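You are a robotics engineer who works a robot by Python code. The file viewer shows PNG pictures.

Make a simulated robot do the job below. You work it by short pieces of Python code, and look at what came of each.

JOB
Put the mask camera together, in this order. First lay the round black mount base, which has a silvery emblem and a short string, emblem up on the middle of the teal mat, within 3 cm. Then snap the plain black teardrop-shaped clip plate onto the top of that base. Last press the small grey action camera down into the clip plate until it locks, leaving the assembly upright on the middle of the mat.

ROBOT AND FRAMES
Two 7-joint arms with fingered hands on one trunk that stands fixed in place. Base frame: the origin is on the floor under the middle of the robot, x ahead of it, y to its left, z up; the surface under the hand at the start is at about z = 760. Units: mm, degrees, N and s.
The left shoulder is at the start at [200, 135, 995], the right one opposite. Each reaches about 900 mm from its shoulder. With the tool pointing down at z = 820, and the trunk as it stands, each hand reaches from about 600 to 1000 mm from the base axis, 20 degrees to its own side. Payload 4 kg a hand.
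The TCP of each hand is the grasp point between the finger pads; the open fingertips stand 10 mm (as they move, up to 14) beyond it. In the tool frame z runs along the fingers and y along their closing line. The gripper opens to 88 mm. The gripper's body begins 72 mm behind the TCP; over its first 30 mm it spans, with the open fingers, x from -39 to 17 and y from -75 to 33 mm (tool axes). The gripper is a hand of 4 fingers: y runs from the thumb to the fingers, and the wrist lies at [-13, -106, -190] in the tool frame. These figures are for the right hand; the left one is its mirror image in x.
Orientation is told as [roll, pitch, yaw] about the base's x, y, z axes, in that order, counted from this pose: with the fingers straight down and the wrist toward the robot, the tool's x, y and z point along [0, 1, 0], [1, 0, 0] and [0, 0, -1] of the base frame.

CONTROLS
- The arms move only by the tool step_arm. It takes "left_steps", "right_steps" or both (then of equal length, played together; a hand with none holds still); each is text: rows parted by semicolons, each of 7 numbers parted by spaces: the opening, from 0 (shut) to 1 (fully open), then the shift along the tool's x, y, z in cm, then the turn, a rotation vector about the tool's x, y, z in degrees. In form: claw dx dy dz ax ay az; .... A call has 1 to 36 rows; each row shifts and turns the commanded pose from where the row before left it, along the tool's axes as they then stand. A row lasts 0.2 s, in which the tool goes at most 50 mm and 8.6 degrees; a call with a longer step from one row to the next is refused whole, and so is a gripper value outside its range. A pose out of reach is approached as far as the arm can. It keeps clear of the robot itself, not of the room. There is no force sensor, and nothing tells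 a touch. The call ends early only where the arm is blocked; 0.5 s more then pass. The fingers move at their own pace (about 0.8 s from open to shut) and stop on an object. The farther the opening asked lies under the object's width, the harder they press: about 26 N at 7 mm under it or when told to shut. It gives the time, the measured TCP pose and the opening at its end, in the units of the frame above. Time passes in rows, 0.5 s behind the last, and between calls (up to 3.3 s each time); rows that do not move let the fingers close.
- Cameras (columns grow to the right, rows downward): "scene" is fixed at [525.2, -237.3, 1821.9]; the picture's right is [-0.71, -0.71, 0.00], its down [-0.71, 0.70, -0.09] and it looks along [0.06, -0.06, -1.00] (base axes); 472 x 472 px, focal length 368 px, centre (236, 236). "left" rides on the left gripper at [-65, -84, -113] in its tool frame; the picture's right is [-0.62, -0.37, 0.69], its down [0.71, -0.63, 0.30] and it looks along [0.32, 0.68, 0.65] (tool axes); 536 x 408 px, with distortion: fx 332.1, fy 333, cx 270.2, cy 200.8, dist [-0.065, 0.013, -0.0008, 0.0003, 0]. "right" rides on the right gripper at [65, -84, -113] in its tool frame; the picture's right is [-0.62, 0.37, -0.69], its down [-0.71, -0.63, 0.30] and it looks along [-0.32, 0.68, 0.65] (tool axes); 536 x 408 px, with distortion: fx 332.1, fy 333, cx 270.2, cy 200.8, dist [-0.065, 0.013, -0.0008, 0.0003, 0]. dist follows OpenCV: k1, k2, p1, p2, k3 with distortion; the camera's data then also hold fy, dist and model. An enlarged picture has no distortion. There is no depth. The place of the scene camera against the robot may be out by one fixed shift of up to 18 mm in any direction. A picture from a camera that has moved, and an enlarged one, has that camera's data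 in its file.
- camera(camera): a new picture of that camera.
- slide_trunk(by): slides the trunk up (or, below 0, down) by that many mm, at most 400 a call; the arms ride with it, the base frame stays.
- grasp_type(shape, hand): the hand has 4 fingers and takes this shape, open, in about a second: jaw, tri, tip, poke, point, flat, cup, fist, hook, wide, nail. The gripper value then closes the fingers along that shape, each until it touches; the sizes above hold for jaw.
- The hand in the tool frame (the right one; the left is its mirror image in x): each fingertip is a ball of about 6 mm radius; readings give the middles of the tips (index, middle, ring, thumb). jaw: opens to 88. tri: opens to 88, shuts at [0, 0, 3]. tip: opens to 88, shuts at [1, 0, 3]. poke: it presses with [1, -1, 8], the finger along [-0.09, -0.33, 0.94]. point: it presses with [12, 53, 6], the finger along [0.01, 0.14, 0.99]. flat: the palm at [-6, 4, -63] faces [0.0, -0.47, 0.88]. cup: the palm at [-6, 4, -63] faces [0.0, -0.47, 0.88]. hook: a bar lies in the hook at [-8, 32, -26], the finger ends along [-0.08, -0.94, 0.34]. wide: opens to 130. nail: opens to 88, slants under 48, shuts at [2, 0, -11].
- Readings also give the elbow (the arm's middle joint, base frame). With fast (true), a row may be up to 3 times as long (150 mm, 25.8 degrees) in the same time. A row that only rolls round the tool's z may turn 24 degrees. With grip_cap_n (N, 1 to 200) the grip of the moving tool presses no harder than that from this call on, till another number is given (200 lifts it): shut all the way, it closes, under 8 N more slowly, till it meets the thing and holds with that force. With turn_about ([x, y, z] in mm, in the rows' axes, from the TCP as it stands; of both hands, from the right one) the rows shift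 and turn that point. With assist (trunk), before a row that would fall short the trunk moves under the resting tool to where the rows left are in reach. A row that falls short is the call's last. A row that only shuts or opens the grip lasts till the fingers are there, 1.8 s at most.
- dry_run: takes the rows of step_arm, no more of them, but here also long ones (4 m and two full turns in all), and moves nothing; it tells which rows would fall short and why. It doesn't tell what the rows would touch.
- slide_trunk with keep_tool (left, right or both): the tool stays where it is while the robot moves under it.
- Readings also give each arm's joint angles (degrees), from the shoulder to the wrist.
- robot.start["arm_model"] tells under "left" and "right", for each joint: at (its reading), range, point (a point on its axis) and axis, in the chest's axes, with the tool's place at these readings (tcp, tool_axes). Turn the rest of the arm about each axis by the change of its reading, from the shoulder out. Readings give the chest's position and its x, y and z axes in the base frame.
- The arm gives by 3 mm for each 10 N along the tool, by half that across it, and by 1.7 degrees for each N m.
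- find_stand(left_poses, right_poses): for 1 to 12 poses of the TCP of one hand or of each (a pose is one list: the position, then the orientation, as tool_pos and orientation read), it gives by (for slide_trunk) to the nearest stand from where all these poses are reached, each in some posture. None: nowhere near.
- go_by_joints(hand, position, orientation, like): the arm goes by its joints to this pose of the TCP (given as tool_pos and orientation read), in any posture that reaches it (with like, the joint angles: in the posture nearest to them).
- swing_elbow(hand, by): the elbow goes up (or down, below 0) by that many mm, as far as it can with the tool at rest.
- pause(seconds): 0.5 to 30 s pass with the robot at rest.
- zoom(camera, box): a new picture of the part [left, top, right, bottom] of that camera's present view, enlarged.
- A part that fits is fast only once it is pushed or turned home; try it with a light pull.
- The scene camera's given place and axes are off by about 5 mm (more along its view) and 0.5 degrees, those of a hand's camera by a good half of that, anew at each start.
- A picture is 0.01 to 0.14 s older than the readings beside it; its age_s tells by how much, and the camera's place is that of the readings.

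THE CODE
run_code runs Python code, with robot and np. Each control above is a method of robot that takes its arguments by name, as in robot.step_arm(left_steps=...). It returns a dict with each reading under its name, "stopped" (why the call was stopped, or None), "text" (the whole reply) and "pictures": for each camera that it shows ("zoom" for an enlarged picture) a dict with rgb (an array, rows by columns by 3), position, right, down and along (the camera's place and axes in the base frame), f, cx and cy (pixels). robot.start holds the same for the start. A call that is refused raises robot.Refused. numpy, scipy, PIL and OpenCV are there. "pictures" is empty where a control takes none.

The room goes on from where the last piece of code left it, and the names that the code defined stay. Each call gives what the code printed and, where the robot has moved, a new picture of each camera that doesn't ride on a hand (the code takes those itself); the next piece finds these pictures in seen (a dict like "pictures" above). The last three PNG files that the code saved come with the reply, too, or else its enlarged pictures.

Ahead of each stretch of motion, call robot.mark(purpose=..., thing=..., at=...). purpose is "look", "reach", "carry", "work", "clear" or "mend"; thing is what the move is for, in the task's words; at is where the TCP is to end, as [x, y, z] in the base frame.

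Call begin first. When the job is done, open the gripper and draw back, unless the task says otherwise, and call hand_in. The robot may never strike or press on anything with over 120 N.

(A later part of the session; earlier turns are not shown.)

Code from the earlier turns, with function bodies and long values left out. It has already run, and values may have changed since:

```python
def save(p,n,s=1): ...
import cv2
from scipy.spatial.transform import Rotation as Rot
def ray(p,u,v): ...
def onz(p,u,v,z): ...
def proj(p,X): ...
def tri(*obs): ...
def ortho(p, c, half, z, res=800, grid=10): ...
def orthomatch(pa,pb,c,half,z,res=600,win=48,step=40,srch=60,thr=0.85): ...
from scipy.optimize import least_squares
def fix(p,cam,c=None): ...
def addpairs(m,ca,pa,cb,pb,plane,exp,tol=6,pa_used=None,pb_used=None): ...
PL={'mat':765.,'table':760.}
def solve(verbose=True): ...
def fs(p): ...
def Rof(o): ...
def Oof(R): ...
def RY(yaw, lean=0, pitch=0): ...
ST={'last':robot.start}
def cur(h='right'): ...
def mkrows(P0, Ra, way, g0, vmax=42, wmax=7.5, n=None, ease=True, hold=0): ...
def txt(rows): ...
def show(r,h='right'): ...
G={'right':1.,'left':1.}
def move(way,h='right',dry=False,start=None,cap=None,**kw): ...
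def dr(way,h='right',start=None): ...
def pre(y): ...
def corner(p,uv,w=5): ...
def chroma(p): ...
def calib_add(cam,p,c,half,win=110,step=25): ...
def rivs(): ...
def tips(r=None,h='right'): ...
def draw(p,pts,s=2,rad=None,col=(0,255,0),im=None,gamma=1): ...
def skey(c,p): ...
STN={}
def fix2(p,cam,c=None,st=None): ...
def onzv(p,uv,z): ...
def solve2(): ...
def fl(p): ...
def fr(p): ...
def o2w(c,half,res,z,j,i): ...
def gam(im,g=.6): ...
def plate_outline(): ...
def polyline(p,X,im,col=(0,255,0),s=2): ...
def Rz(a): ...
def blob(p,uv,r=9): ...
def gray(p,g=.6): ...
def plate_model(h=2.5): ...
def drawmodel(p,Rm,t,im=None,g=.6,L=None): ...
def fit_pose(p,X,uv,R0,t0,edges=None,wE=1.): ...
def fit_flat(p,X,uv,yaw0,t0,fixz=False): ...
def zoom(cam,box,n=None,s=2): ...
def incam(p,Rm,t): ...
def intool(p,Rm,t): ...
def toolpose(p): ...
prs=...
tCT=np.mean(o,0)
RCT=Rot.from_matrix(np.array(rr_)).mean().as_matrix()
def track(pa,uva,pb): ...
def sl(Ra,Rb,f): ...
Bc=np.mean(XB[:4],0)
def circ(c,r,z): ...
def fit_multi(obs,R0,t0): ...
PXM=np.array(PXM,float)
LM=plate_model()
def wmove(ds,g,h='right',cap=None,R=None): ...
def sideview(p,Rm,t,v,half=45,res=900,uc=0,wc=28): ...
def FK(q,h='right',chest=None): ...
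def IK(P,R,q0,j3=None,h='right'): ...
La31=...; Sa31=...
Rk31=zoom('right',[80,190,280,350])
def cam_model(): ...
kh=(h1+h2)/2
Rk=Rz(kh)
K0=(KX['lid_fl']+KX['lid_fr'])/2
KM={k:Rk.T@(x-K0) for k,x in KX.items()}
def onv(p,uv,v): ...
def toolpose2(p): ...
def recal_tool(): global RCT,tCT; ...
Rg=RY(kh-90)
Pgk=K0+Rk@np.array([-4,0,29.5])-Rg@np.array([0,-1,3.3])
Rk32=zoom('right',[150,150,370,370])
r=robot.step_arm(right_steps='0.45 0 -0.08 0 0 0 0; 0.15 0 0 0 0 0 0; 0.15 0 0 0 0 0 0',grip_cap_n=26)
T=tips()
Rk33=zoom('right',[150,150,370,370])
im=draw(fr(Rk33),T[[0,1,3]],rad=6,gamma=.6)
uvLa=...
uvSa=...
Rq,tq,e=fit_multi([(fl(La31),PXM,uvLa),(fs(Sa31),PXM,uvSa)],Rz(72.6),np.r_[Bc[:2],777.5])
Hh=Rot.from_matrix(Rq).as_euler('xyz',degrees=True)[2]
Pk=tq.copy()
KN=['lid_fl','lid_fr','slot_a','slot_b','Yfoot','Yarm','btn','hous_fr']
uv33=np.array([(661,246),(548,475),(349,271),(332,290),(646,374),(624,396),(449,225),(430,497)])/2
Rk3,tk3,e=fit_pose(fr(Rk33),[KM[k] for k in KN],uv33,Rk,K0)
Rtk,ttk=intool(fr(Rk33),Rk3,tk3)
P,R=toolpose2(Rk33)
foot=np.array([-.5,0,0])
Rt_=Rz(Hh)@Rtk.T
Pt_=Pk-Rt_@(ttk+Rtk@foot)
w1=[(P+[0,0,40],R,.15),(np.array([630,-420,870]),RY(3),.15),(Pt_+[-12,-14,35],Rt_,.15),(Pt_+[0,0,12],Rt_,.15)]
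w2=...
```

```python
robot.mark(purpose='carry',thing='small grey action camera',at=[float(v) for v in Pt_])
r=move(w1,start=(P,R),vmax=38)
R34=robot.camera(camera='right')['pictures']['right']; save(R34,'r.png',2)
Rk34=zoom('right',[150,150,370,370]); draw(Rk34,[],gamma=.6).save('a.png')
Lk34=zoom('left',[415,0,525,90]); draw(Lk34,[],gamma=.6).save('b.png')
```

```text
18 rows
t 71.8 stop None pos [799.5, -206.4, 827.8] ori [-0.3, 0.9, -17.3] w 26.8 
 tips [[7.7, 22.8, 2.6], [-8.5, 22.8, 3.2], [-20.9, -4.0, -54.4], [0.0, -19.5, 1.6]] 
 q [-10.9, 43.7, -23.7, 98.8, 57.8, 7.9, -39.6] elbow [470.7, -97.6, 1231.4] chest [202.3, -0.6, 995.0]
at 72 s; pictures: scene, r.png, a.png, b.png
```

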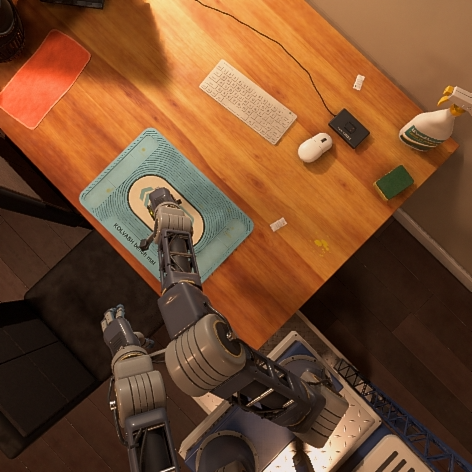

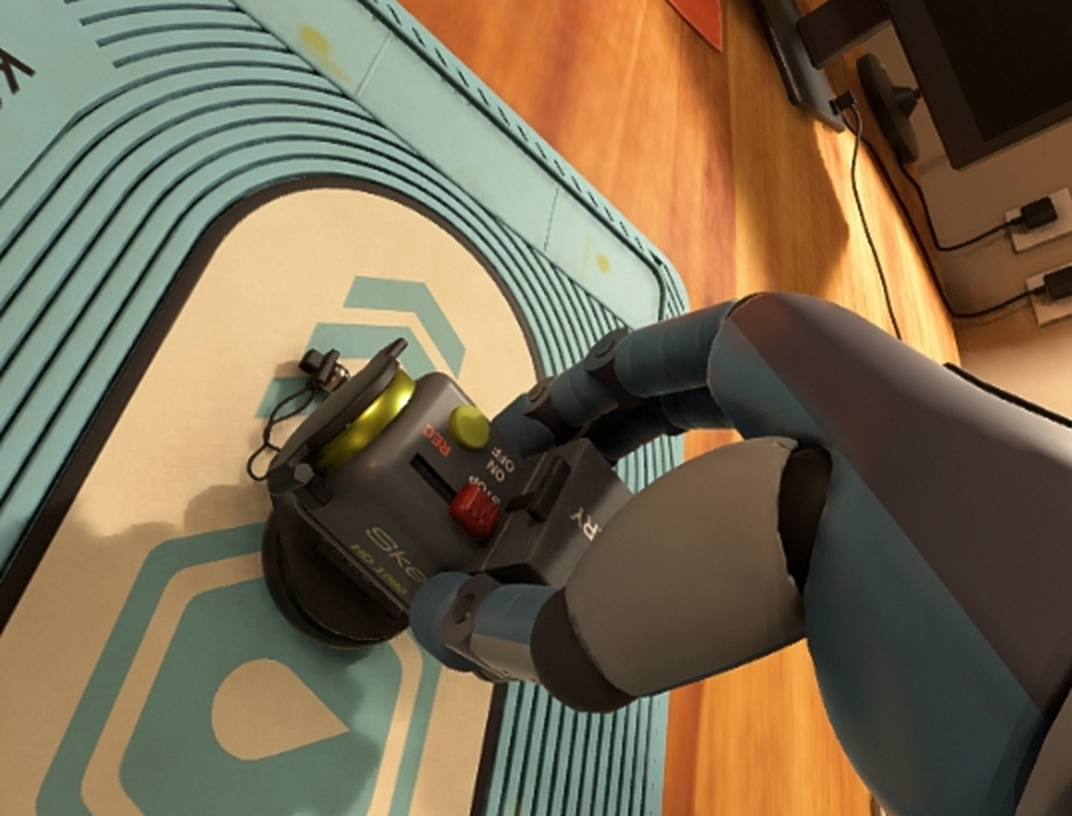

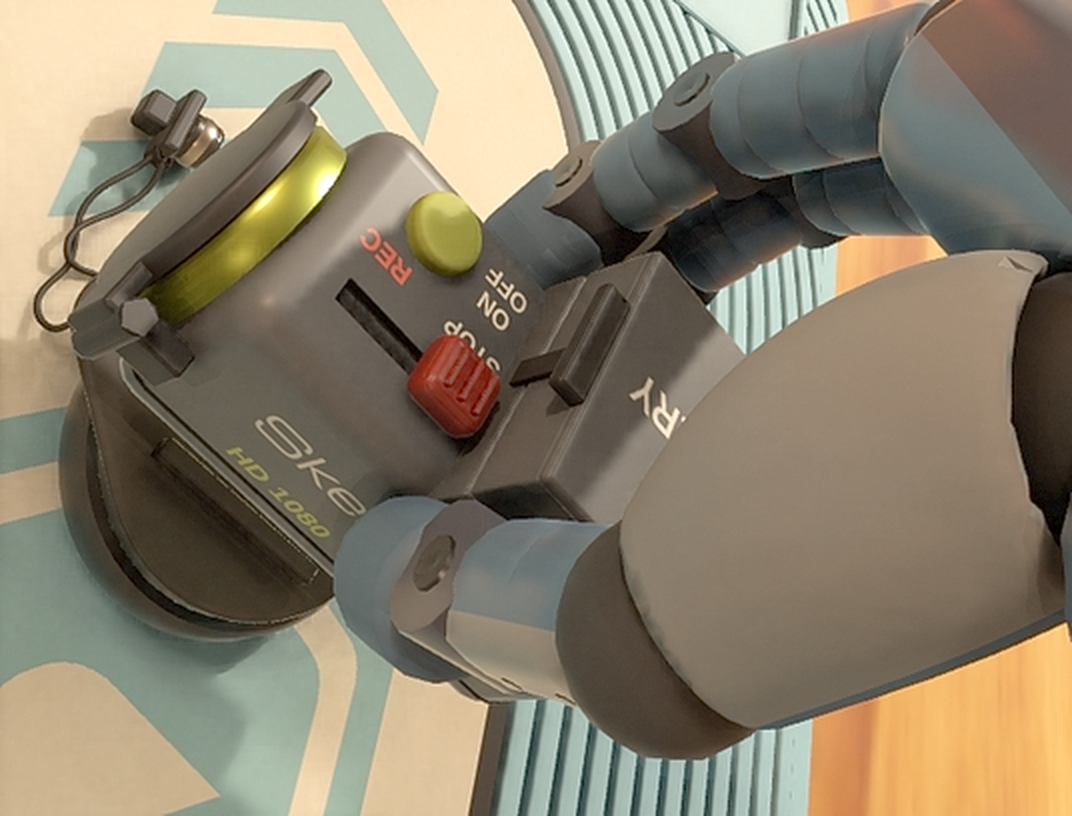

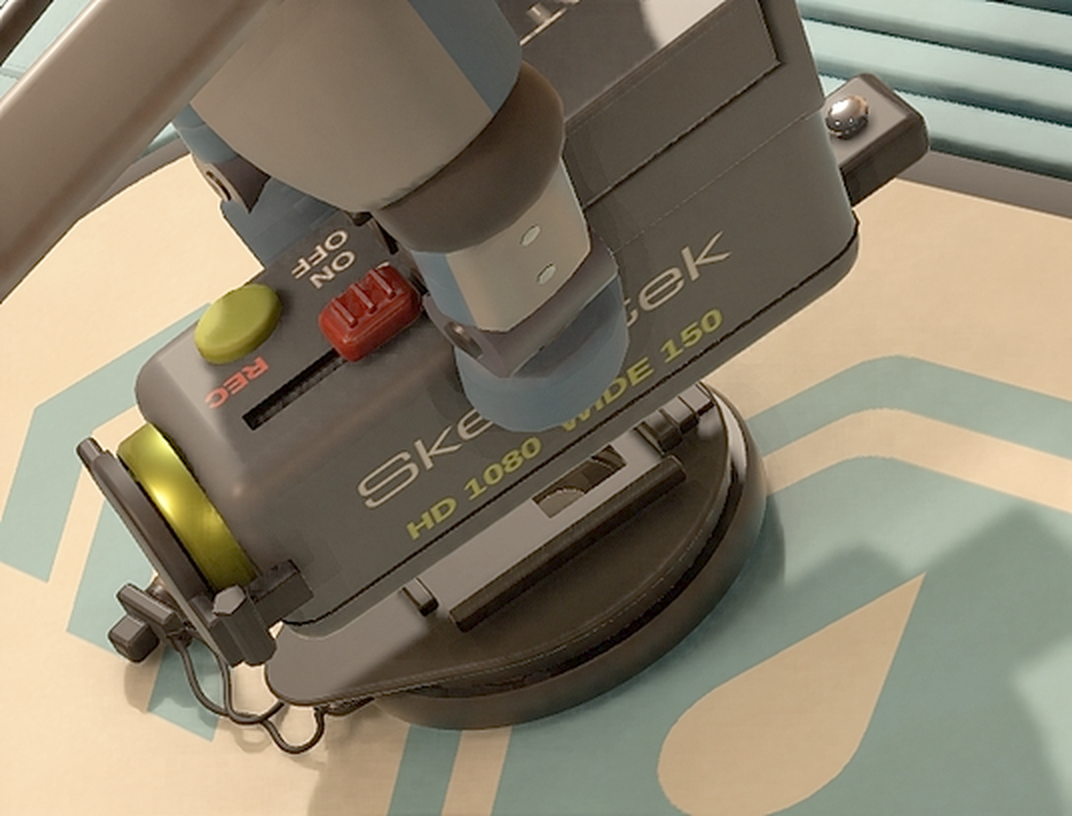

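```python
print(calib_add('right',R34,(880,-190),40,win=70,step=12),calib_add('right',R34,(745,-190),45,win=80,step=15))
print(calib_add('left',Lk34,(755,-205),45,win=80,step=15))
solve2()
Rq,tq,e=fit_multi([(fl(La31),PXM,uvLa),(fs(Sa31),PXM,uvSa)],Rz(72.6),np.r_[Bc[:2],777.5]); print(tq,Rot.from_matrix(Rq).as_euler('xyz',degrees=True),e); Pk=tq.copy()
uv34=np.array([(661,252),(549,483),(351,279),(334,298),(649,378),(627,400),(448,229)])/2
KN2=KN[:7]
Rk4,tk4,e=fit_multi([(fr(Rk34),[KM[k] for k in KN2],uv34),(fl(Lk34),[KM[k] for k in('slot_a','slot_b','btn')],np.array([(242,416),(252,429),(235,319)])/2)],Rz(72.6),Pk+[0,0,16])
print(tk4,Rot.from_matrix(Rk4).as_euler('xyz',degrees=True),e,intool(fr(Rk34),Rk4,tk4)[1])
print('foot-pocket in plate frame',Rz(Hh).T@(tk4+Rk4@foot-Pk))
def cam_model2():
    L=cam_model()[:-1]; L.append(np.array([[-14.5,-9.3,0],[13.5,-9.3,0],[13.5,9.3,0],[-14.5,9.3,0],[-14.5,-9.3,0.]]))
    L.append(np.array([[-35,18,10.3],[26,18,10.3]])); return L
for p,n in((fr(Rk34),'a'),(fl(Lk34),'b')):
    im=drawmodel(p,Rk4,tk4,L=cam_model2())
    for l in LM: polyline(p,l@Rz(Hh).T+Pk,im,(255,0,0))
    im.save(n+'.png')
```

```text
91 [1.04 0.4 ] [0.29 0.2 ]
37 [-0.07  0.3 ] [0.13 0.33]
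20 20
24 [-0.34  2.05] [0.18 0.36]
19
left [ 516.9  -51.7 1141.5] [ 0.1  -0.04 -0.26  0.01  0.02  0.04]
left [ 516.9  -51.5 1141.6] [ 0.07 -0.04 -0.01 -0.   -0.01  0.  ]
left [ 516.9  -51.5 1141.7] [-0.01  0.12 -0.09  0.03  0.02  0.01]
left [ 516.9  -51.5 1141.9] [-0.01  0.04  0.05  0.   -0.01  0.  ]
left [ 517.4  -49.3 1141.9] [-0.15 -0.33  0.49 -0.13 -0.01 -0.06]
right [ 267.5 -355.2 1088.2] [-0.03  0.4  -0.27  0.02 -0.16 -0.01]
right [ 364.2 -571.4  959.7] [ 0.17 -0.32 -0.44  0.02 -0.   -0.01]
right [ 644.9 -208.8  925.4] [-0.54  0.34 -0.64  0.01  0.01 -0.03]
right [ 650.8 -157.5  833.4] [-0.3  -0.06 -0.65  0.02  0.07  0.01]
right [ 653.6 -156.6  818.1] [ 0.54 -0.2   0.    0.03  0.02  0.  ]
right [ 699.2 -162.3  903.6] [ 0.03 -0.65  1.38 -0.06  0.03  0.27]
right [ 733.  -129.2  901.1] [ 0.2  -0.98  0.65 -0.01  0.14 -0.49]
right [ 739.5 -117.5  942.1] [ 0.28 -0.34 -0.9  -0.14  0.14 -0.04]
right [ 741.3 -124.3  897.1] [-0.36  1.05  1.35  0.15  0.1   0.22]
right [ 815.4 -209.3  891.6] [-0.1   0.17  0.48 -0.11  0.06 -0.06]
right [ 822.  -281.5  864.4] [-0.05  0.96 -1.43 -0.07  0.06 -0.08]
right [ 838.  -291.4  824.4] [ 0.1  -0.06  0.43 -0.   -0.    0.  ]
{'scene': array([-14.67,   0.32,  -8.59,   0.18,  -0.13,  -0.37]), 'left': array([ 0.29, -1.53, -1.16,  0.12,  0.15, -0.14]), 'right': array([ 2.76, -2.09,  4.43, -0.27, -0.28, -0.15])} {'mat': np.float64(764.2870143586291), 'table': np.float64(759.6084997360956)} rms 0.5832810145047737 sd [3.84 4.35 1.73 0.23 0.2  0.08 1.36 1.14 1.4  0.13 0.15 0.15 0.96 0.52
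 0.95 0.11 0.1  0.1  1.17 1.43]
[ 800.55923709 -201.66284922  778.57116702] [ 0.72293942  0.58203623 72.56028578] 0.3175745094539544
[ 801.72518144 -202.07570854  792.97800893] [3.37040382e-01 2.58160349e-03 7.27706964e+01] 0.2079072883092483 [ 3.96250776  1.99714265 33.47600588]
foot-pocket in plate frame [-0.54565505 -1.23738594 14.40686444]
at 72 s; pictures: a.png, b.png
```

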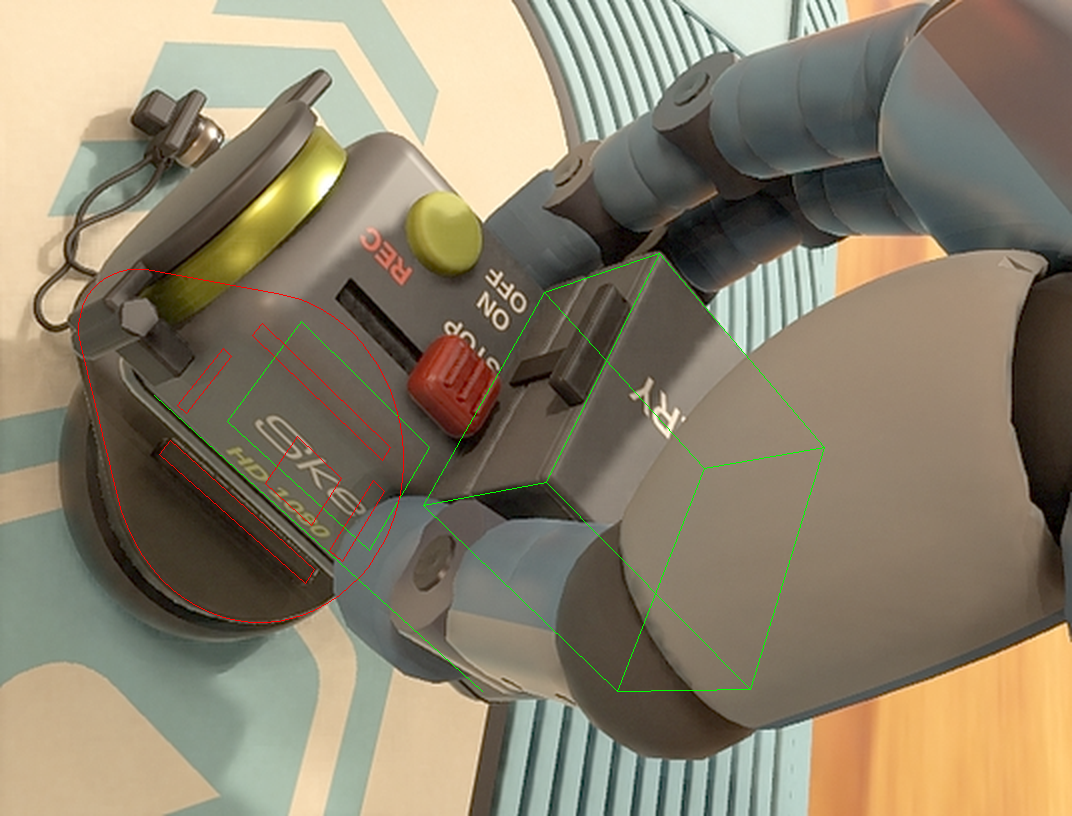

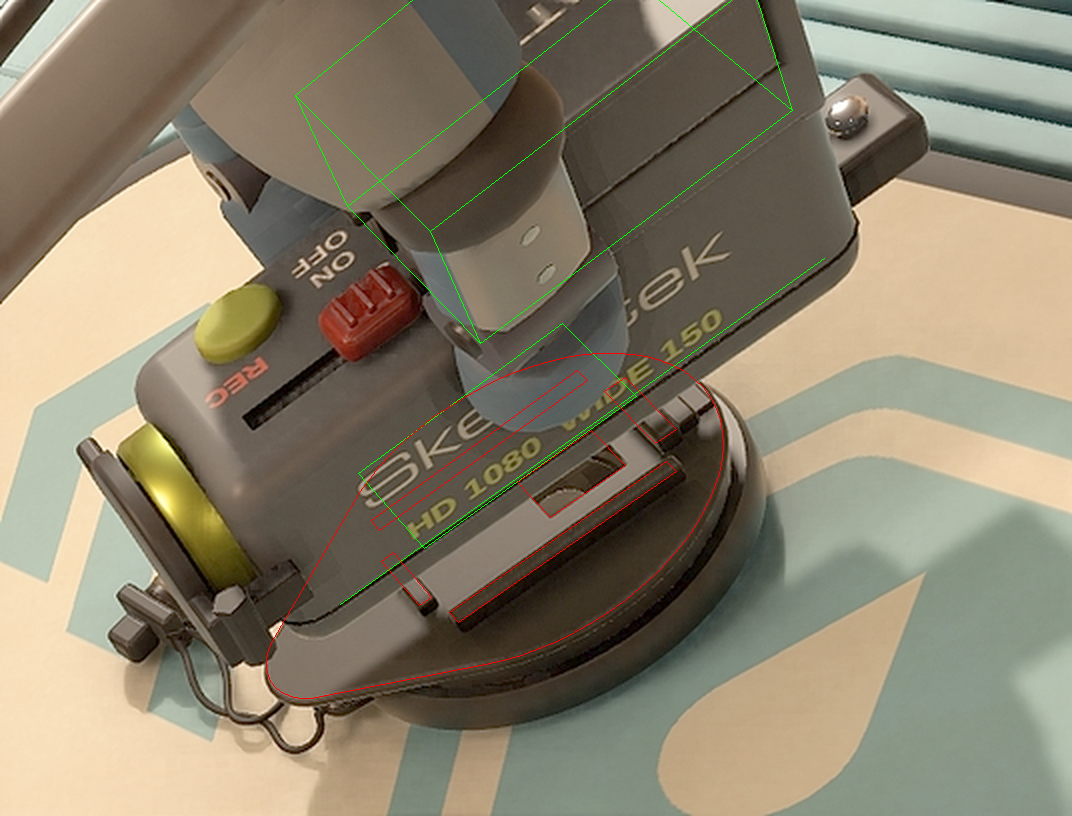

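```python
P,R=cur()
print(dr([(P+[0,0,-10],R,.15),(P+[0,0,-28],R,.15)]))
d=Rz(Hh)@np.array([.4,1.05,0]); print(d)
r=wmove([d*.7+[0,0,-6],d*.3+[0,0,-4]],.15)
Rk35=zoom('right',[150,150,370,370]); draw(Rk35,[],gamma=.6).save('a.png')
Lk35=zoom('left',[415,0,525,90]); draw(Lk35,[],gamma=.6).save('b.png')
```

```text
every row is in reach
[-0.88253567  0.69543568  0.        ]
t 72.6 stop None pos [797.4, -206.1, 816.9] ori [-0.3, 0.8, -17.4] w 26.8 
 tips [[7.7, 22.8, 2.6], [-8.5, 22.8, 3.2], [-20.9, -4.0, -54.4], [0.0, -19.5, 1.6]] 
 q [-8.5, 44.0, -20.1, 99.4, 58.2, 5.3, -41.2] elbow [470.1, -107.4, 1229.6] chest [202.3, -0.7, 995.1]
at 73 s; pictures: scene, a.png, b.png
```

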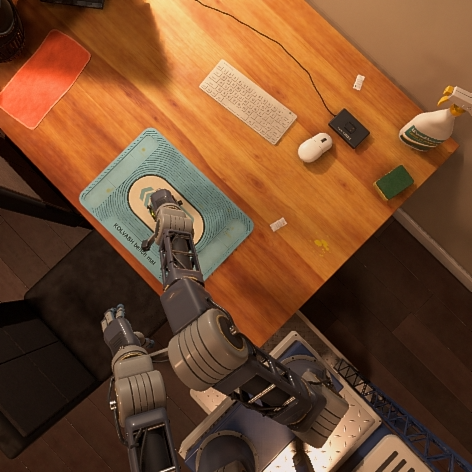

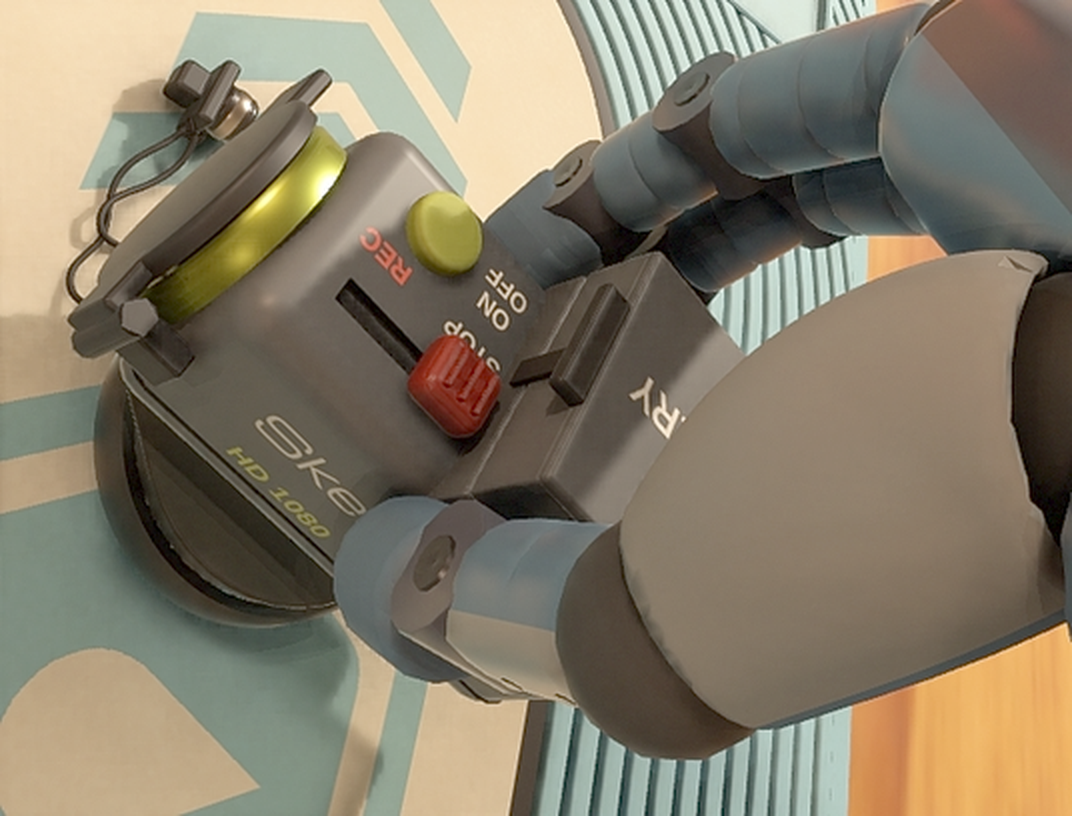

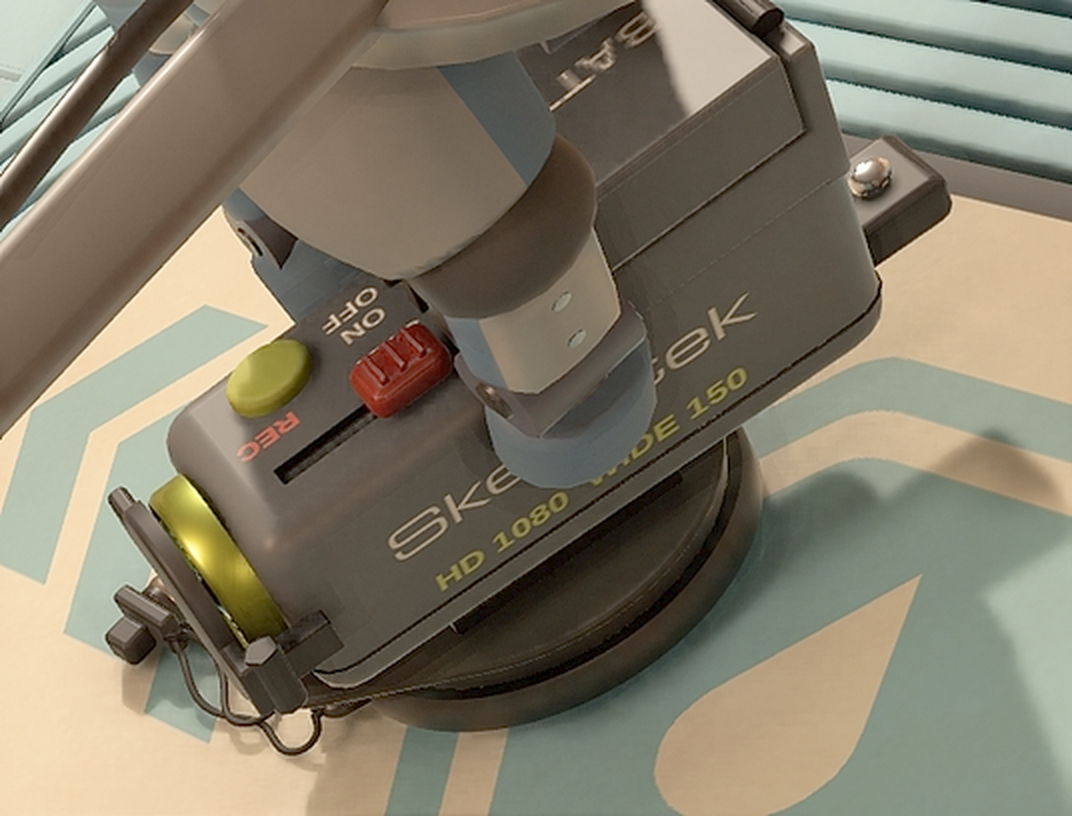

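```python
def station_from(cam,pref,pnew,regions,win=80,step=15):
    pa=fix2(pref,cam); STN.pop(skey(cam,pnew),None); pb=fix2(pnew,cam); X=[];uv=[]
    for c,half in regions:
        m=orthomatch(chroma(pa),chroma(pb),c,half,PL['mat'],res=int(half*2/.2),win=win,step=step,srch=30,thr=.96)
        if not m: continue
        md=np.median([(b-a)[:2] for a,b,q in m],0)
        for a,b,q in m:
            if np.linalg.norm((b-a)[:2]-md)<1: X.append(a); uv.append(proj(pb,b)[0])
    X=np.array(X);uv=np.array(uv);k=skey(cam,pnew)
    def res(s):
        q=fix2(pnew,cam,None,{k:s}); return np.r_[((onzv(q,uv,PL['mat'])-X)[:,:2]/.25).ravel(),s[:3]/1.5,s[3:]/.25]
    s=least_squares(res,np.zeros(6),loss='soft_l1'); STN[k]=s.x; print(cam,len(X),s.x.round(2),np.sqrt(np.mean(s.fun**2))*.25)
REG=[((880,-190),40),((745,-190),45)]
def campose(Rfull,Rz_,Lz_,uvR,uvL,t0):
    station_from('right',R34,Rfull,REG); station_from('left',Lk34,Lz_,[((755,-205),45),((870,-190),40)])
    a,b,e=fit_multi([(fr(Rz_),[KM[k] for k in KN2],uvR),(fl(Lz_),[KM[k] for k in('slot_a','slot_b','btn')],uvL)],Rz(72.6),t0)
    print(b,Rot.from_matrix(a).as_euler('xyz',degrees=True),e,'foot-pocket',Rz(Hh).T@(b+a@foot-Pk)); return a,b
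R35=robot.camera(camera='right')['pictures']['right']
uvL34=np.array([(242,416),(252,429),(235,319)])/2
def trk(pa,uva,pb,guess):
    A=gray(pa);B=gray(pb);out=[]
    for (u,v) in uva:
        T=cv2.getRectSubPix(A,(31,31),(u-.5,v-.5)); W=cv2.getRectSubPix(B,(55,55),(u-.5+guess[0],v-.5+guess[1]))
        m=cv2.matchTemplate(W,T,cv2.TM_CCOEFF_NORMED); a,b=np.unravel_index(m.argmax(),m.shape); a=min(max(a,1),23); b=min(max(b,1),23)
        da=.5*(m[a-1,b]-m[a+1,b])/(m[a-1,b]-2*m[a,b]+m[a+1,b]); db=.5*(m[a,b-1]-m[a,b+1])/(m[a,b-1]-2*m[a,b]+m[a,b+1])
        out.append((u+guess[0]+b+db-12,v+guess[1]+a+da-12))
    return np.array(out)
uvL35=trk(Lk34,uvL34,Lk35,(16,27)); print(uvL35*2)
Rk5,tk5=campose(R35,Rk35,Lk35,uv34,uvL35,Pk+[0,0,4])
```

```text
[[273.65739867 469.84442963]
 [283.67481869 482.85830286]
 [265.08531278 375.00798125]]
right 103 [ 1.03  0.32  0.4  -0.15  0.13 -0.01] 0.06584853918816652
left 65 [-0.45 -1.13 -0.52 -0.07 -0.14  0.  ] 0.1391955749986081
[ 800.03685576 -201.87285213  782.73886507] [ 0.37779483 -0.27671919 72.97884514] 0.2172304681616015 foot-pocket [-0.85646567  0.43261776  4.16528323]
at 73 s; pictures: none, as the robot has not moved
```

```python
robot.mark(purpose='work',thing='small grey action camera',at=[798,-205,811])
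d=Rz(Hh)@np.array([.75,-.35,0])
r=wmove([d+[0,0,-1.2],[0,0,-2],[0,0,-1.8]],.15)
R36=robot.camera(camera='right')['pictures']['right']
Rk36=zoom('right',[150,150,370,370]); draw(Rk36,[],gamma=.6).save('a.png')
Lk36=zoom('left',[415,0,525,90]); draw(Lk36,[],gamma=.6).save('b.png')
uv36=trk(Rk35,uv34,Rk36,(0,0)); print((uv36-uv34).round(1).tolist())
uvL36=trk(Lk35,uvL35,Lk36,(2,11))
Rk6,tk6=campose(R36,Rk36,Lk36,uv36,uvL36,Pk)
```

```text
t 73.4 stop None pos [799.8, -203.3, 815.0] ori [-0.3, 0.6, -17.3] w 27.0 
 tips [[7.7, 22.8, 2.6], [-7.7, 21.6, 2.4], [-20.9, -4.0, -54.4], [0.0, -19.5, 1.6]] 
 q [-8.1, 44.2, -19.4, 99.3, 58.3, 4.8, -41.4] elbow [474.2, -109.9, 1226.3] chest [202.1, -0.6, 995.2]
[[0.6, -0.9], [-2.4, -3.1], [-3.0, -0.1], [-3.0, -0.2], [-1.2, -3.5], [-1.2, -3.7], [-1.8, -0.2]]
right 103 [-0.37 -0.45 -0.12 -0.19  0.06 -0.12] 0.061001633539151646
left 60 [-0.62 -0.66 -0.48 -0.16 -0.14  0.02] 0.12271793685631657
[ 799.66785048 -202.83727261  781.73623767] [ 0.64977555  2.64057375 72.19043693] 0.2752544887765293 foot-pocket [-1.88655502  0.50350834  3.18810584]
at 73 s; pictures: scene, a.png, b.png
```

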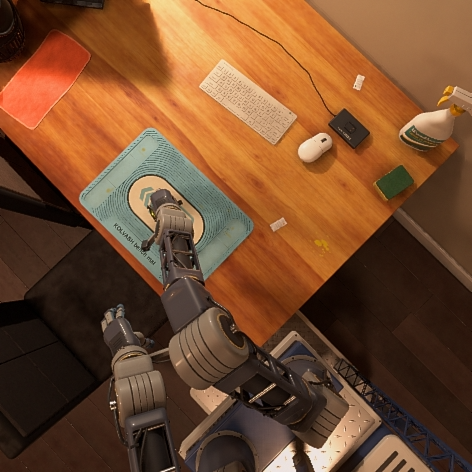

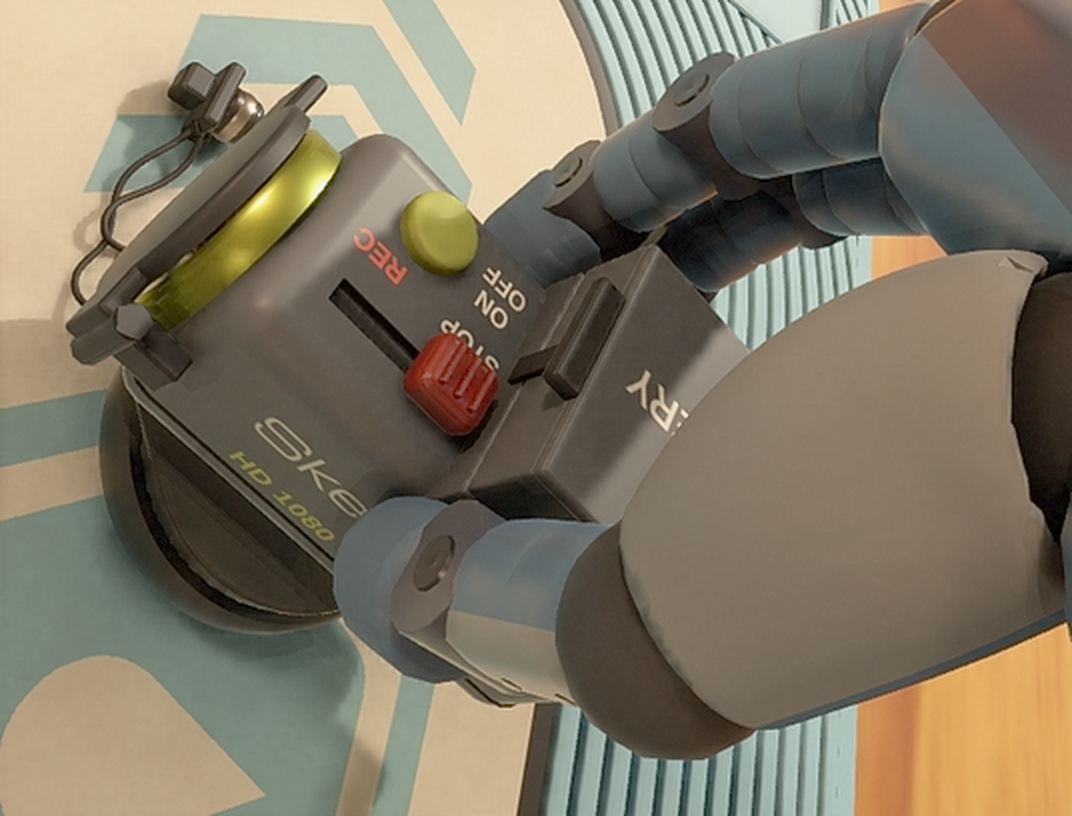

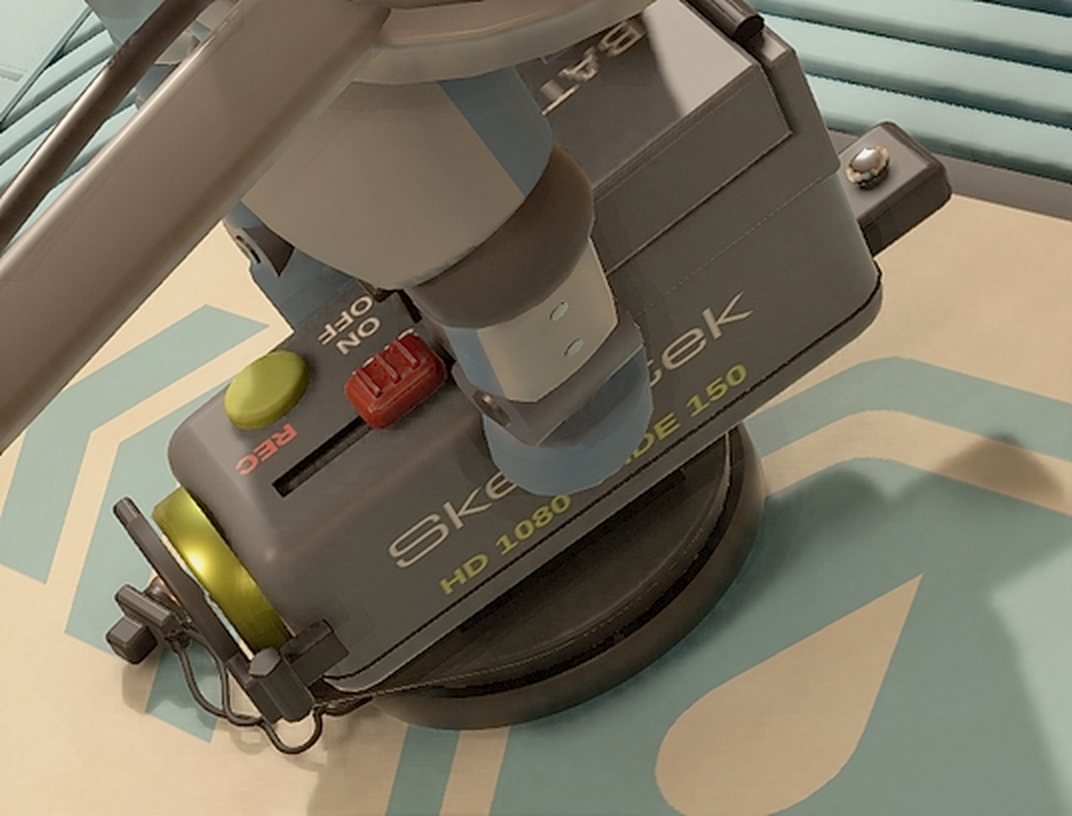

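```python
robot.mark(purpose='mend',thing='small grey action camera',at=[798,-204,816])
d=Rz(Hh)@np.array([1.1,-.3,0])
r=wmove([[0,0,3.6],d+[0,0,1.4]],.15)
R37=robot.camera(camera='right')['pictures']['right']
Rk37=zoom('right',[150,150,370,370]); draw(Rk37,[],gamma=.6).save('a.png')
Lk37=zoom('left',[415,0,525,90]); draw(Lk37,[],gamma=.6).save('b.png')
uv37=trk(Rk35,uv34,Rk37,(0,0)); print((uv37-uv34).round(1).tolist())
uvL37=trk(Lk35,uvL35,Lk37,(-4,3))
Rk7,tk7=campose(R37,Rk37,Lk37,uv37,uvL37,Pk)
```

```text
t 74.0 stop None pos [799.5, -205.1, 816.3] ori [-0.3, 0.8, -17.3] w 27.2 
 tips [[7.7, 22.8, 2.6], [-7.7, 21.6, 2.4], [-20.9, -4.0, -54.4], [0.0, -19.5, 1.6]] 
 q [-8.8, 44.4, -20.5, 99.1, 58.1, 5.6, -40.9] elbow [475.5, -106.2, 1226.3] chest [202.2, -0.7, 995.0]
[[0.1, -0.2], [-2.5, -2.0], [-3.0, 0.3], [-3.1, 0.4], [-1.5, -2.3], [-1.6, -2.4], [-2.1, 0.3]]
right 103 [ 0.22  1.11  0.59 -0.32  0.07 -0.11] 0.07738054149125016
left 66 [-0.8  -0.5  -1.37 -0.21 -0.19  0.04] 0.16153922904917786
[ 800.62102097 -202.92487429  781.36941348] [ 0.61664514  1.69669191 72.70057452] 0.306862751082866 foot-pocket [-1.68570476 -0.43674711  2.81305072]
at 74 s; pictures: scene, a.png, b.png
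```

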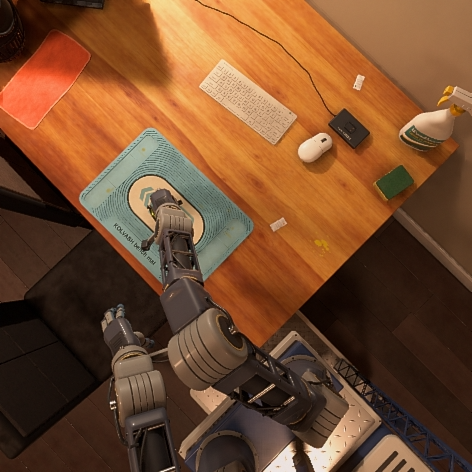

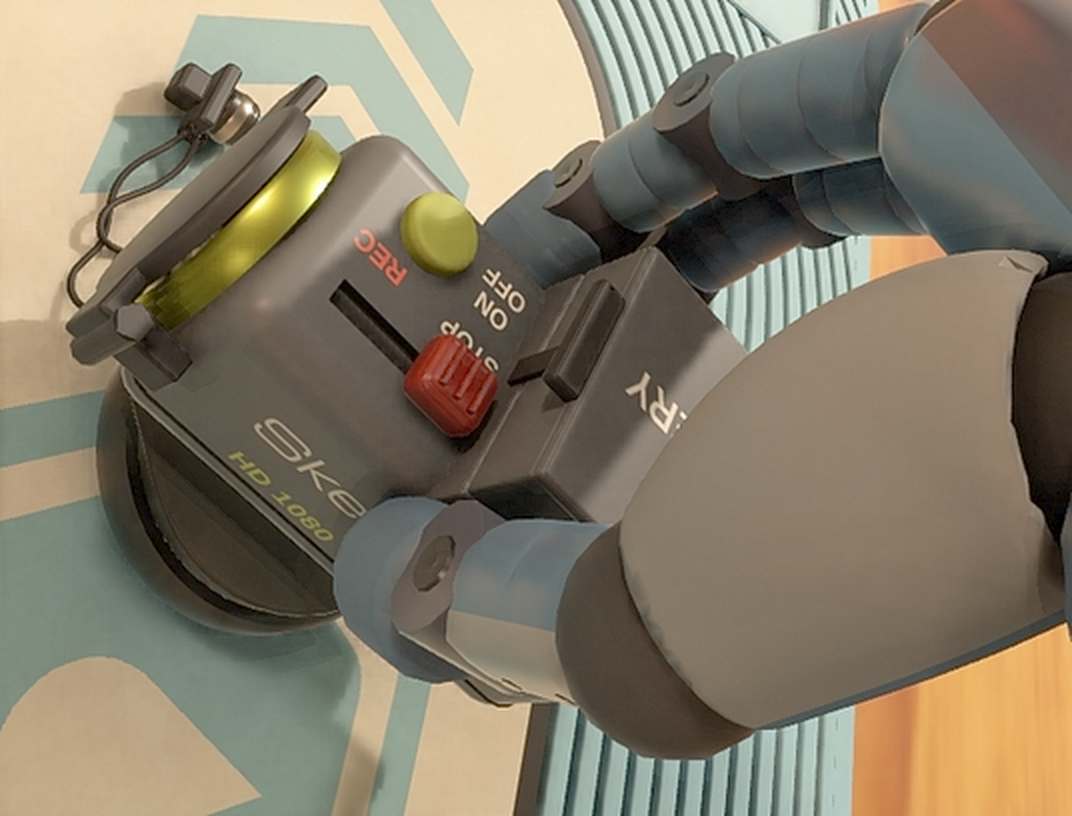

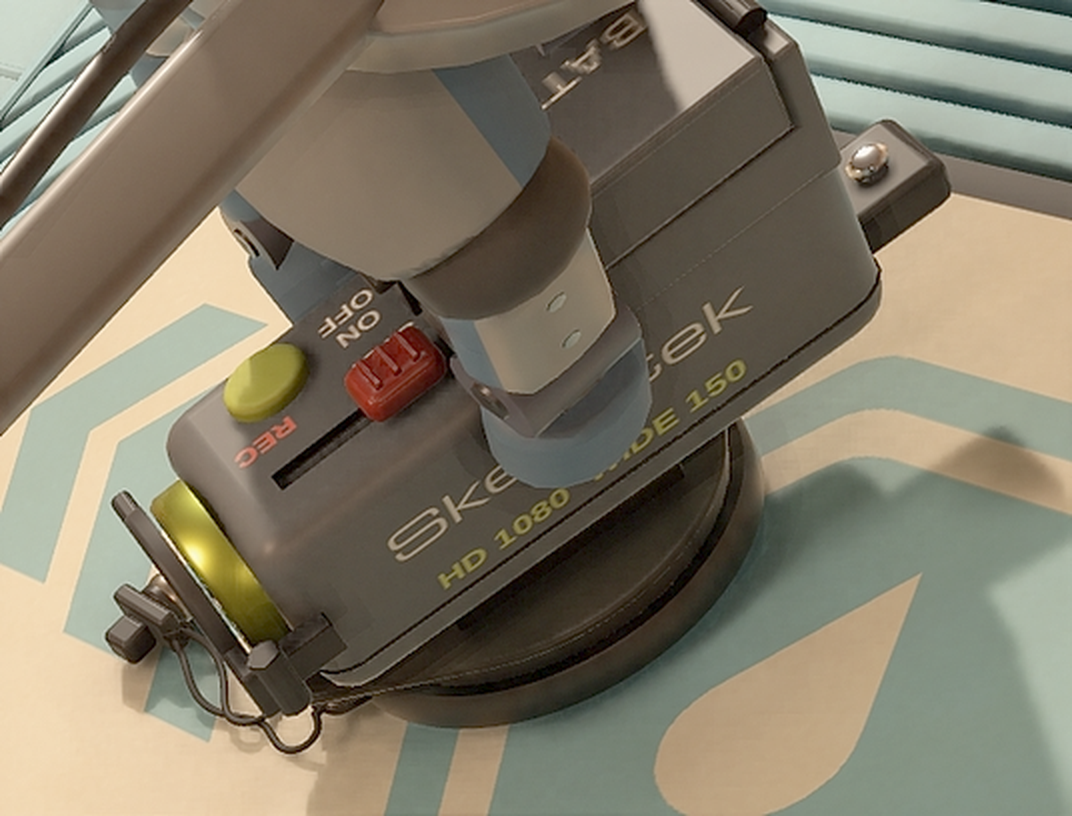

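```python
# dense landmarks from the untouched hover pose
def backproj(p,Rm,t,uv,axis,val):
    o,d=ray(p,*uv); o=Rm.T@(o-t); d=Rm.T@d; return o+d*(val-o[axis])/d[axis]
pR=fr(Rk35); pL=fl(Lk35)
DR=[((661,252),2,55),((549,483),2,55),((649,378),2,55),((662,412),2,55),((342,290),2,38),((385,256),2,38),((505,292),2,38),((494,312),2,38),((456,332),2,38),((448,229),2,39.3),((275,432),1,18),((320,475),1,18),((240,462),1,18),((290,498),1,18),((318,525),1,18)]
DL=[((280,475),2,38),((268,438),2,38),((352,308),2,38),((360,328),2,38),((265,375),2,39.3),((410,540),1,18),((470,500),1,18),((450,578),1,18),((510,540),1,18),((550,512),1,18),((725,388),1,18),((730,310),1,18),((680,345),1,18),((665,428),1,18),((803,133),1,17.6),((630,35),2,55)]
uvDR=np.array([a for a,_,_ in DR])/2; uvDL=np.array([a for a,_,_ in DL])/2
XDR=np.array([backproj(pR,Rk5,tk5,u,ax,v) for u,(_,ax,v) in zip(uvDR,DR)]); XDL=np.array([backproj(pL,Rk5,tk5,u,ax,v) for u,(_,ax,v) in zip(uvDL,DL)])
uvM=np.array([(920,576),(205,306),(266,327),(43,583),(64,633),(890,358),(130,640),(660,760)])/2; XM=onzv(pL,uvM,PL['mat'])
def leftcam(Lz_):
    uv=trk(Lk35,uvM,Lz_,(0,0)); 
    def mk(x):
        q=dict(pL); Rr=Rot.from_rotvec(np.radians(x)).as_matrix()
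        for k in('right','down','along'): q[k]=Rr@pL[k]
        q['rgb']=Lz_['rgb']; return q
    s=least_squares(lambda x:np.r_[(proj(mk(x),XM)-uv).ravel(),x*2],np.zeros(3),loss='soft_l1',f_scale=.3); return mk(s.x)
def campose2(Rfull,Rz_,Lz_,gL=(0,0)):
    station_from('right',R34,Rfull,REG); qL=leftcam(Lz_)
    a,b,e=fit_multi([(fr(Rz_),XDR,trk(Rk35,uvDR,Rz_,(0,0))),(qL,XDL,trk(Lk35,uvDL,Lz_,gL))],Rk5,tk5)
    print(Rot.from_matrix(a).as_euler('xyz',degrees=True).round(2),round(e,3),'foot-pocket',(Rz(Hh).T@(b+a@foot-Pk)).round(2)); return a,b
campose2(R36,Rk36,Lk36,(0,3)); Rk7,tk7=campose2(R37,Rk37,Lk37)
```

```text
right 103 [-0.37 -0.45 -0.12 -0.19  0.06 -0.12] 0.061001633539151646
[-0.13  2.45 72.86] 0.559 foot-pocket [-1.8  -0.53  2.95]
right 103 [ 0.22  1.11  0.59 -0.32  0.07 -0.11] 0.07738054149125016
[ 0.17  2.02 72.81] 0.291 foot-pocket [-1.94 -0.84  3.05]
at 74 s; pictures: none, as the robot has not moved
```

```python
P,R=cur()
rv=R.T@(Rz(Hh)@np.array([0,-2.0,0])); d=R.T@(Rz(Hh)@np.array([1.1,.5,1.3]))
rows=[[.15,*(R.T@np.array([0,0,1.3])/10),0,0,0],[.15,*(R.T@(Rz(Hh)@np.array([1.1,.5,0]))/10),*rv]]
r=robot.step_arm(right_steps=txt(rows)); ST['last']=r; show(r)
R38=robot.camera(camera='right')['pictures']['right']
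Rk38=zoom('right',[150,150,370,370]); Lk38=zoom('left',[415,0,525,90]); draw(Lk38,[],gamma=.6).save('b.png')
Rk8,tk8=campose2(R38,Rk38,Lk38,(-4,0))
```

```text
t 74.9 stop None pos [799.5, -202.3, 817.2] ori [1.9, 0.8, -17.3] w 26.9 
 tips [[7.7, 22.8, 2.6], [-8.4, 23.6, 2.6], [-20.9, -4.0, -54.4], [0.0, -19.5, 1.6]] 
 q [-4.6, 43.3, -15.3, 99.5, 58.8, 4.3, -42.8] elbow [472.3, -121.6, 1232.6] chest [202.3, -0.7, 995.0]
right 100 [-0.72 -0.14 -0.15 -0.23  0.21 -0.06] 0.06156615305206662
[ 0.34 -1.88 73.02] 0.284 foot-pocket [ 2.22 -0.7   3.55]
at 75 s; pictures: scene, b.png
```

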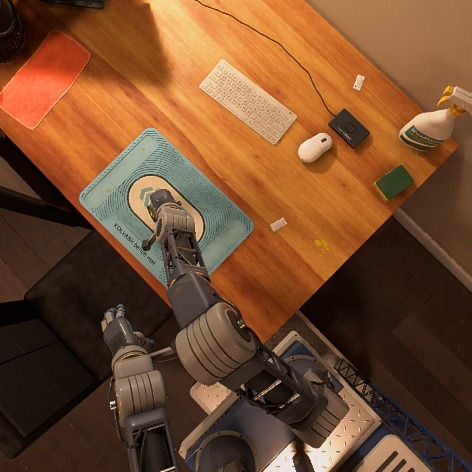

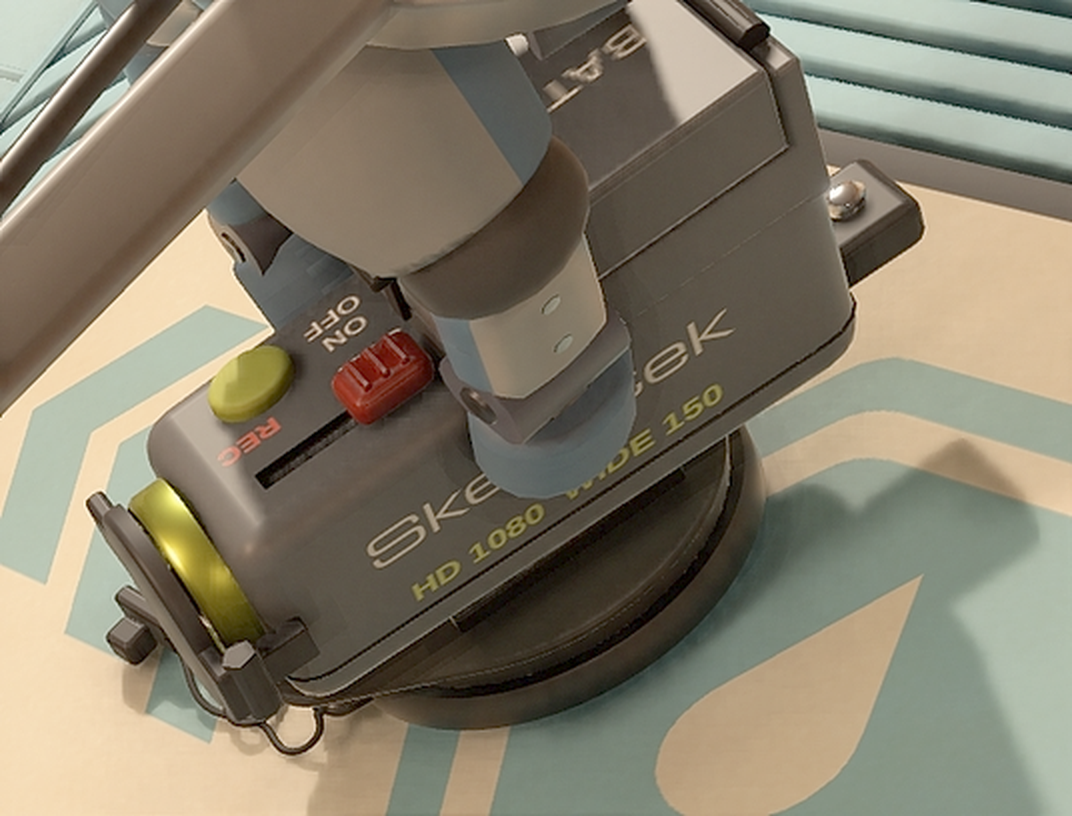

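```python
P,R=cur()
rv=R.T@(Rz(Hh)@np.array([0,1.9,0]))
rows=[[.15,*(R.T@(Rz(Hh)@np.array([-.55,.6,.3]))/10),*rv]]
r=robot.step_arm(right_steps=txt(rows)); ST['last']=r; show(r)
R39=robot.camera(camera='right')['pictures']['right']
Rk39=zoom('right',[150,150,370,370]); Lk39=zoom('left',[415,0,525,90]); draw(Lk39,[],gamma=.6).save('b.png')
Rk9,tk9=campose2(R39,Rk39,Lk39,(-4,2))
```

```text
t 75.5 stop None pos [798.0, -204.1, 816.9] ori [0.0, 1.0, -17.3] w 26.9 
 tips [[7.7, 22.8, 2.6], [-7.5, 21.7, 3.3], [-20.9, -4.0, -54.4], [1.0, -20.1, 2.9]] 
 q [-8.8, 44.1, -20.4, 99.2, 58.1, 5.9, -40.9] elbow [474.3, -104.2, 1229.6] chest [202.3, -0.7, 995.0]
right 101 [-0.09  2.13  1.14 -0.2  -0.28 -0.17] 0.0771208560452797
[ 0.44 -0.59 71.63] 0.162 foot-pocket [ 1.56 -0.6   3.96]
at 75 s; pictures: scene, b.png
```

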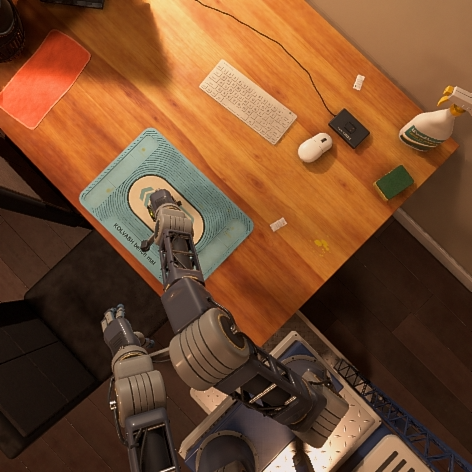

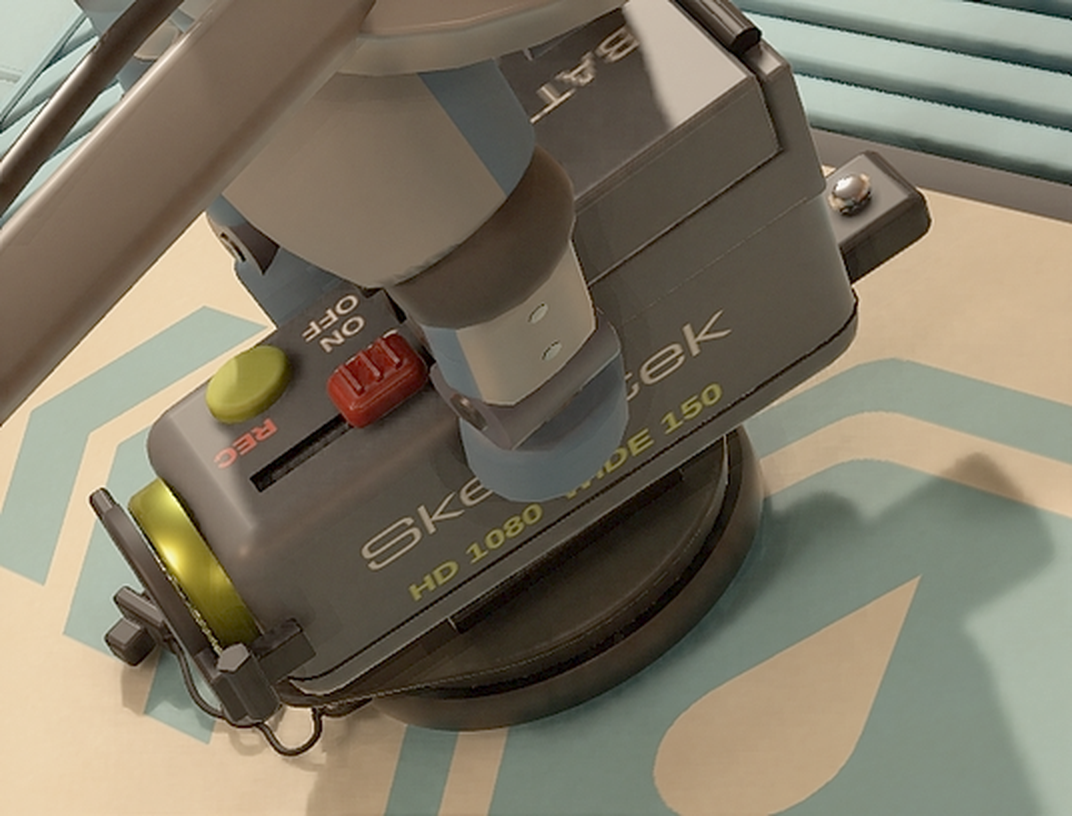

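```python
for n,p,Rf in(('36',Rk36,R36),('37',Rk37,R37),('38',Rk38,R38),('39',Rk39,R39)):
    d=trk(Rk35,uvDR,p,(0,0))-uvDR; P,R=toolpose2(Rf); print(n,d[[0,2,4,9,10,12,14]].round(1).tolist(),(Rz(Hh).T@(P-Pk)).round(2),Oof(R).round(2))
P,R=toolpose2(R35); print('35',(Rz(Hh).T@(P-Pk)).round(2),Oof(R).round(2))
P,R=toolpose2(R34); print('34',(Rz(Hh).T@(P-Pk)).round(2),Oof(R).round(2))
draw(Rk39,[],gamma=.6).save('a.png')
p=zoom('left',[455,45,500,85]); draw(p,[],gamma=.45).save('b.png')
```

```text
36 [[0.6, -0.9], [-1.2, -3.5], [-3.0, -0.2], [-1.8, -0.2], [-0.4, 1.3], [1.3, 1.8], [2.7, 2.1]] [-3.62  1.19 36.25] [ -0.57   0.71 -17.35]
37 [[0.1, -0.2], [-1.5, -2.3], [-3.1, 0.4], [-2.1, 0.3], [-1.0, 1.1], [0.8, 2.2], [1.9, 2.0]] [-3.77  0.81 36.83] [ -0.64   0.89 -17.42]
38 [[-0.1, 0.1], [-0.1, 0.1], [-0.0, 0.8], [-0.0, 0.6], [0.2, 0.7], [0.4, 0.6], [0.7, 1.1]] [-1.14  1.6  38.14] [  1.59   0.95 -17.33]
39 [[-0.3, 0.2], [-1.9, -0.7], [-1.1, -3.0], [-0.1, -0.8], [-1.8, -3.3], [-2.0, -3.0], [-2.4, -1.8]] [-1.78  1.44 38.79] [ -0.21   0.74 -17.37]
35 [-4.27  1.77 37.77] [ -0.45   0.93 -17.41]
34 [-3.7   0.17 47.95] [ -0.53   1.02 -17.39]
at 75 s; pictures: a.png, b.png
```

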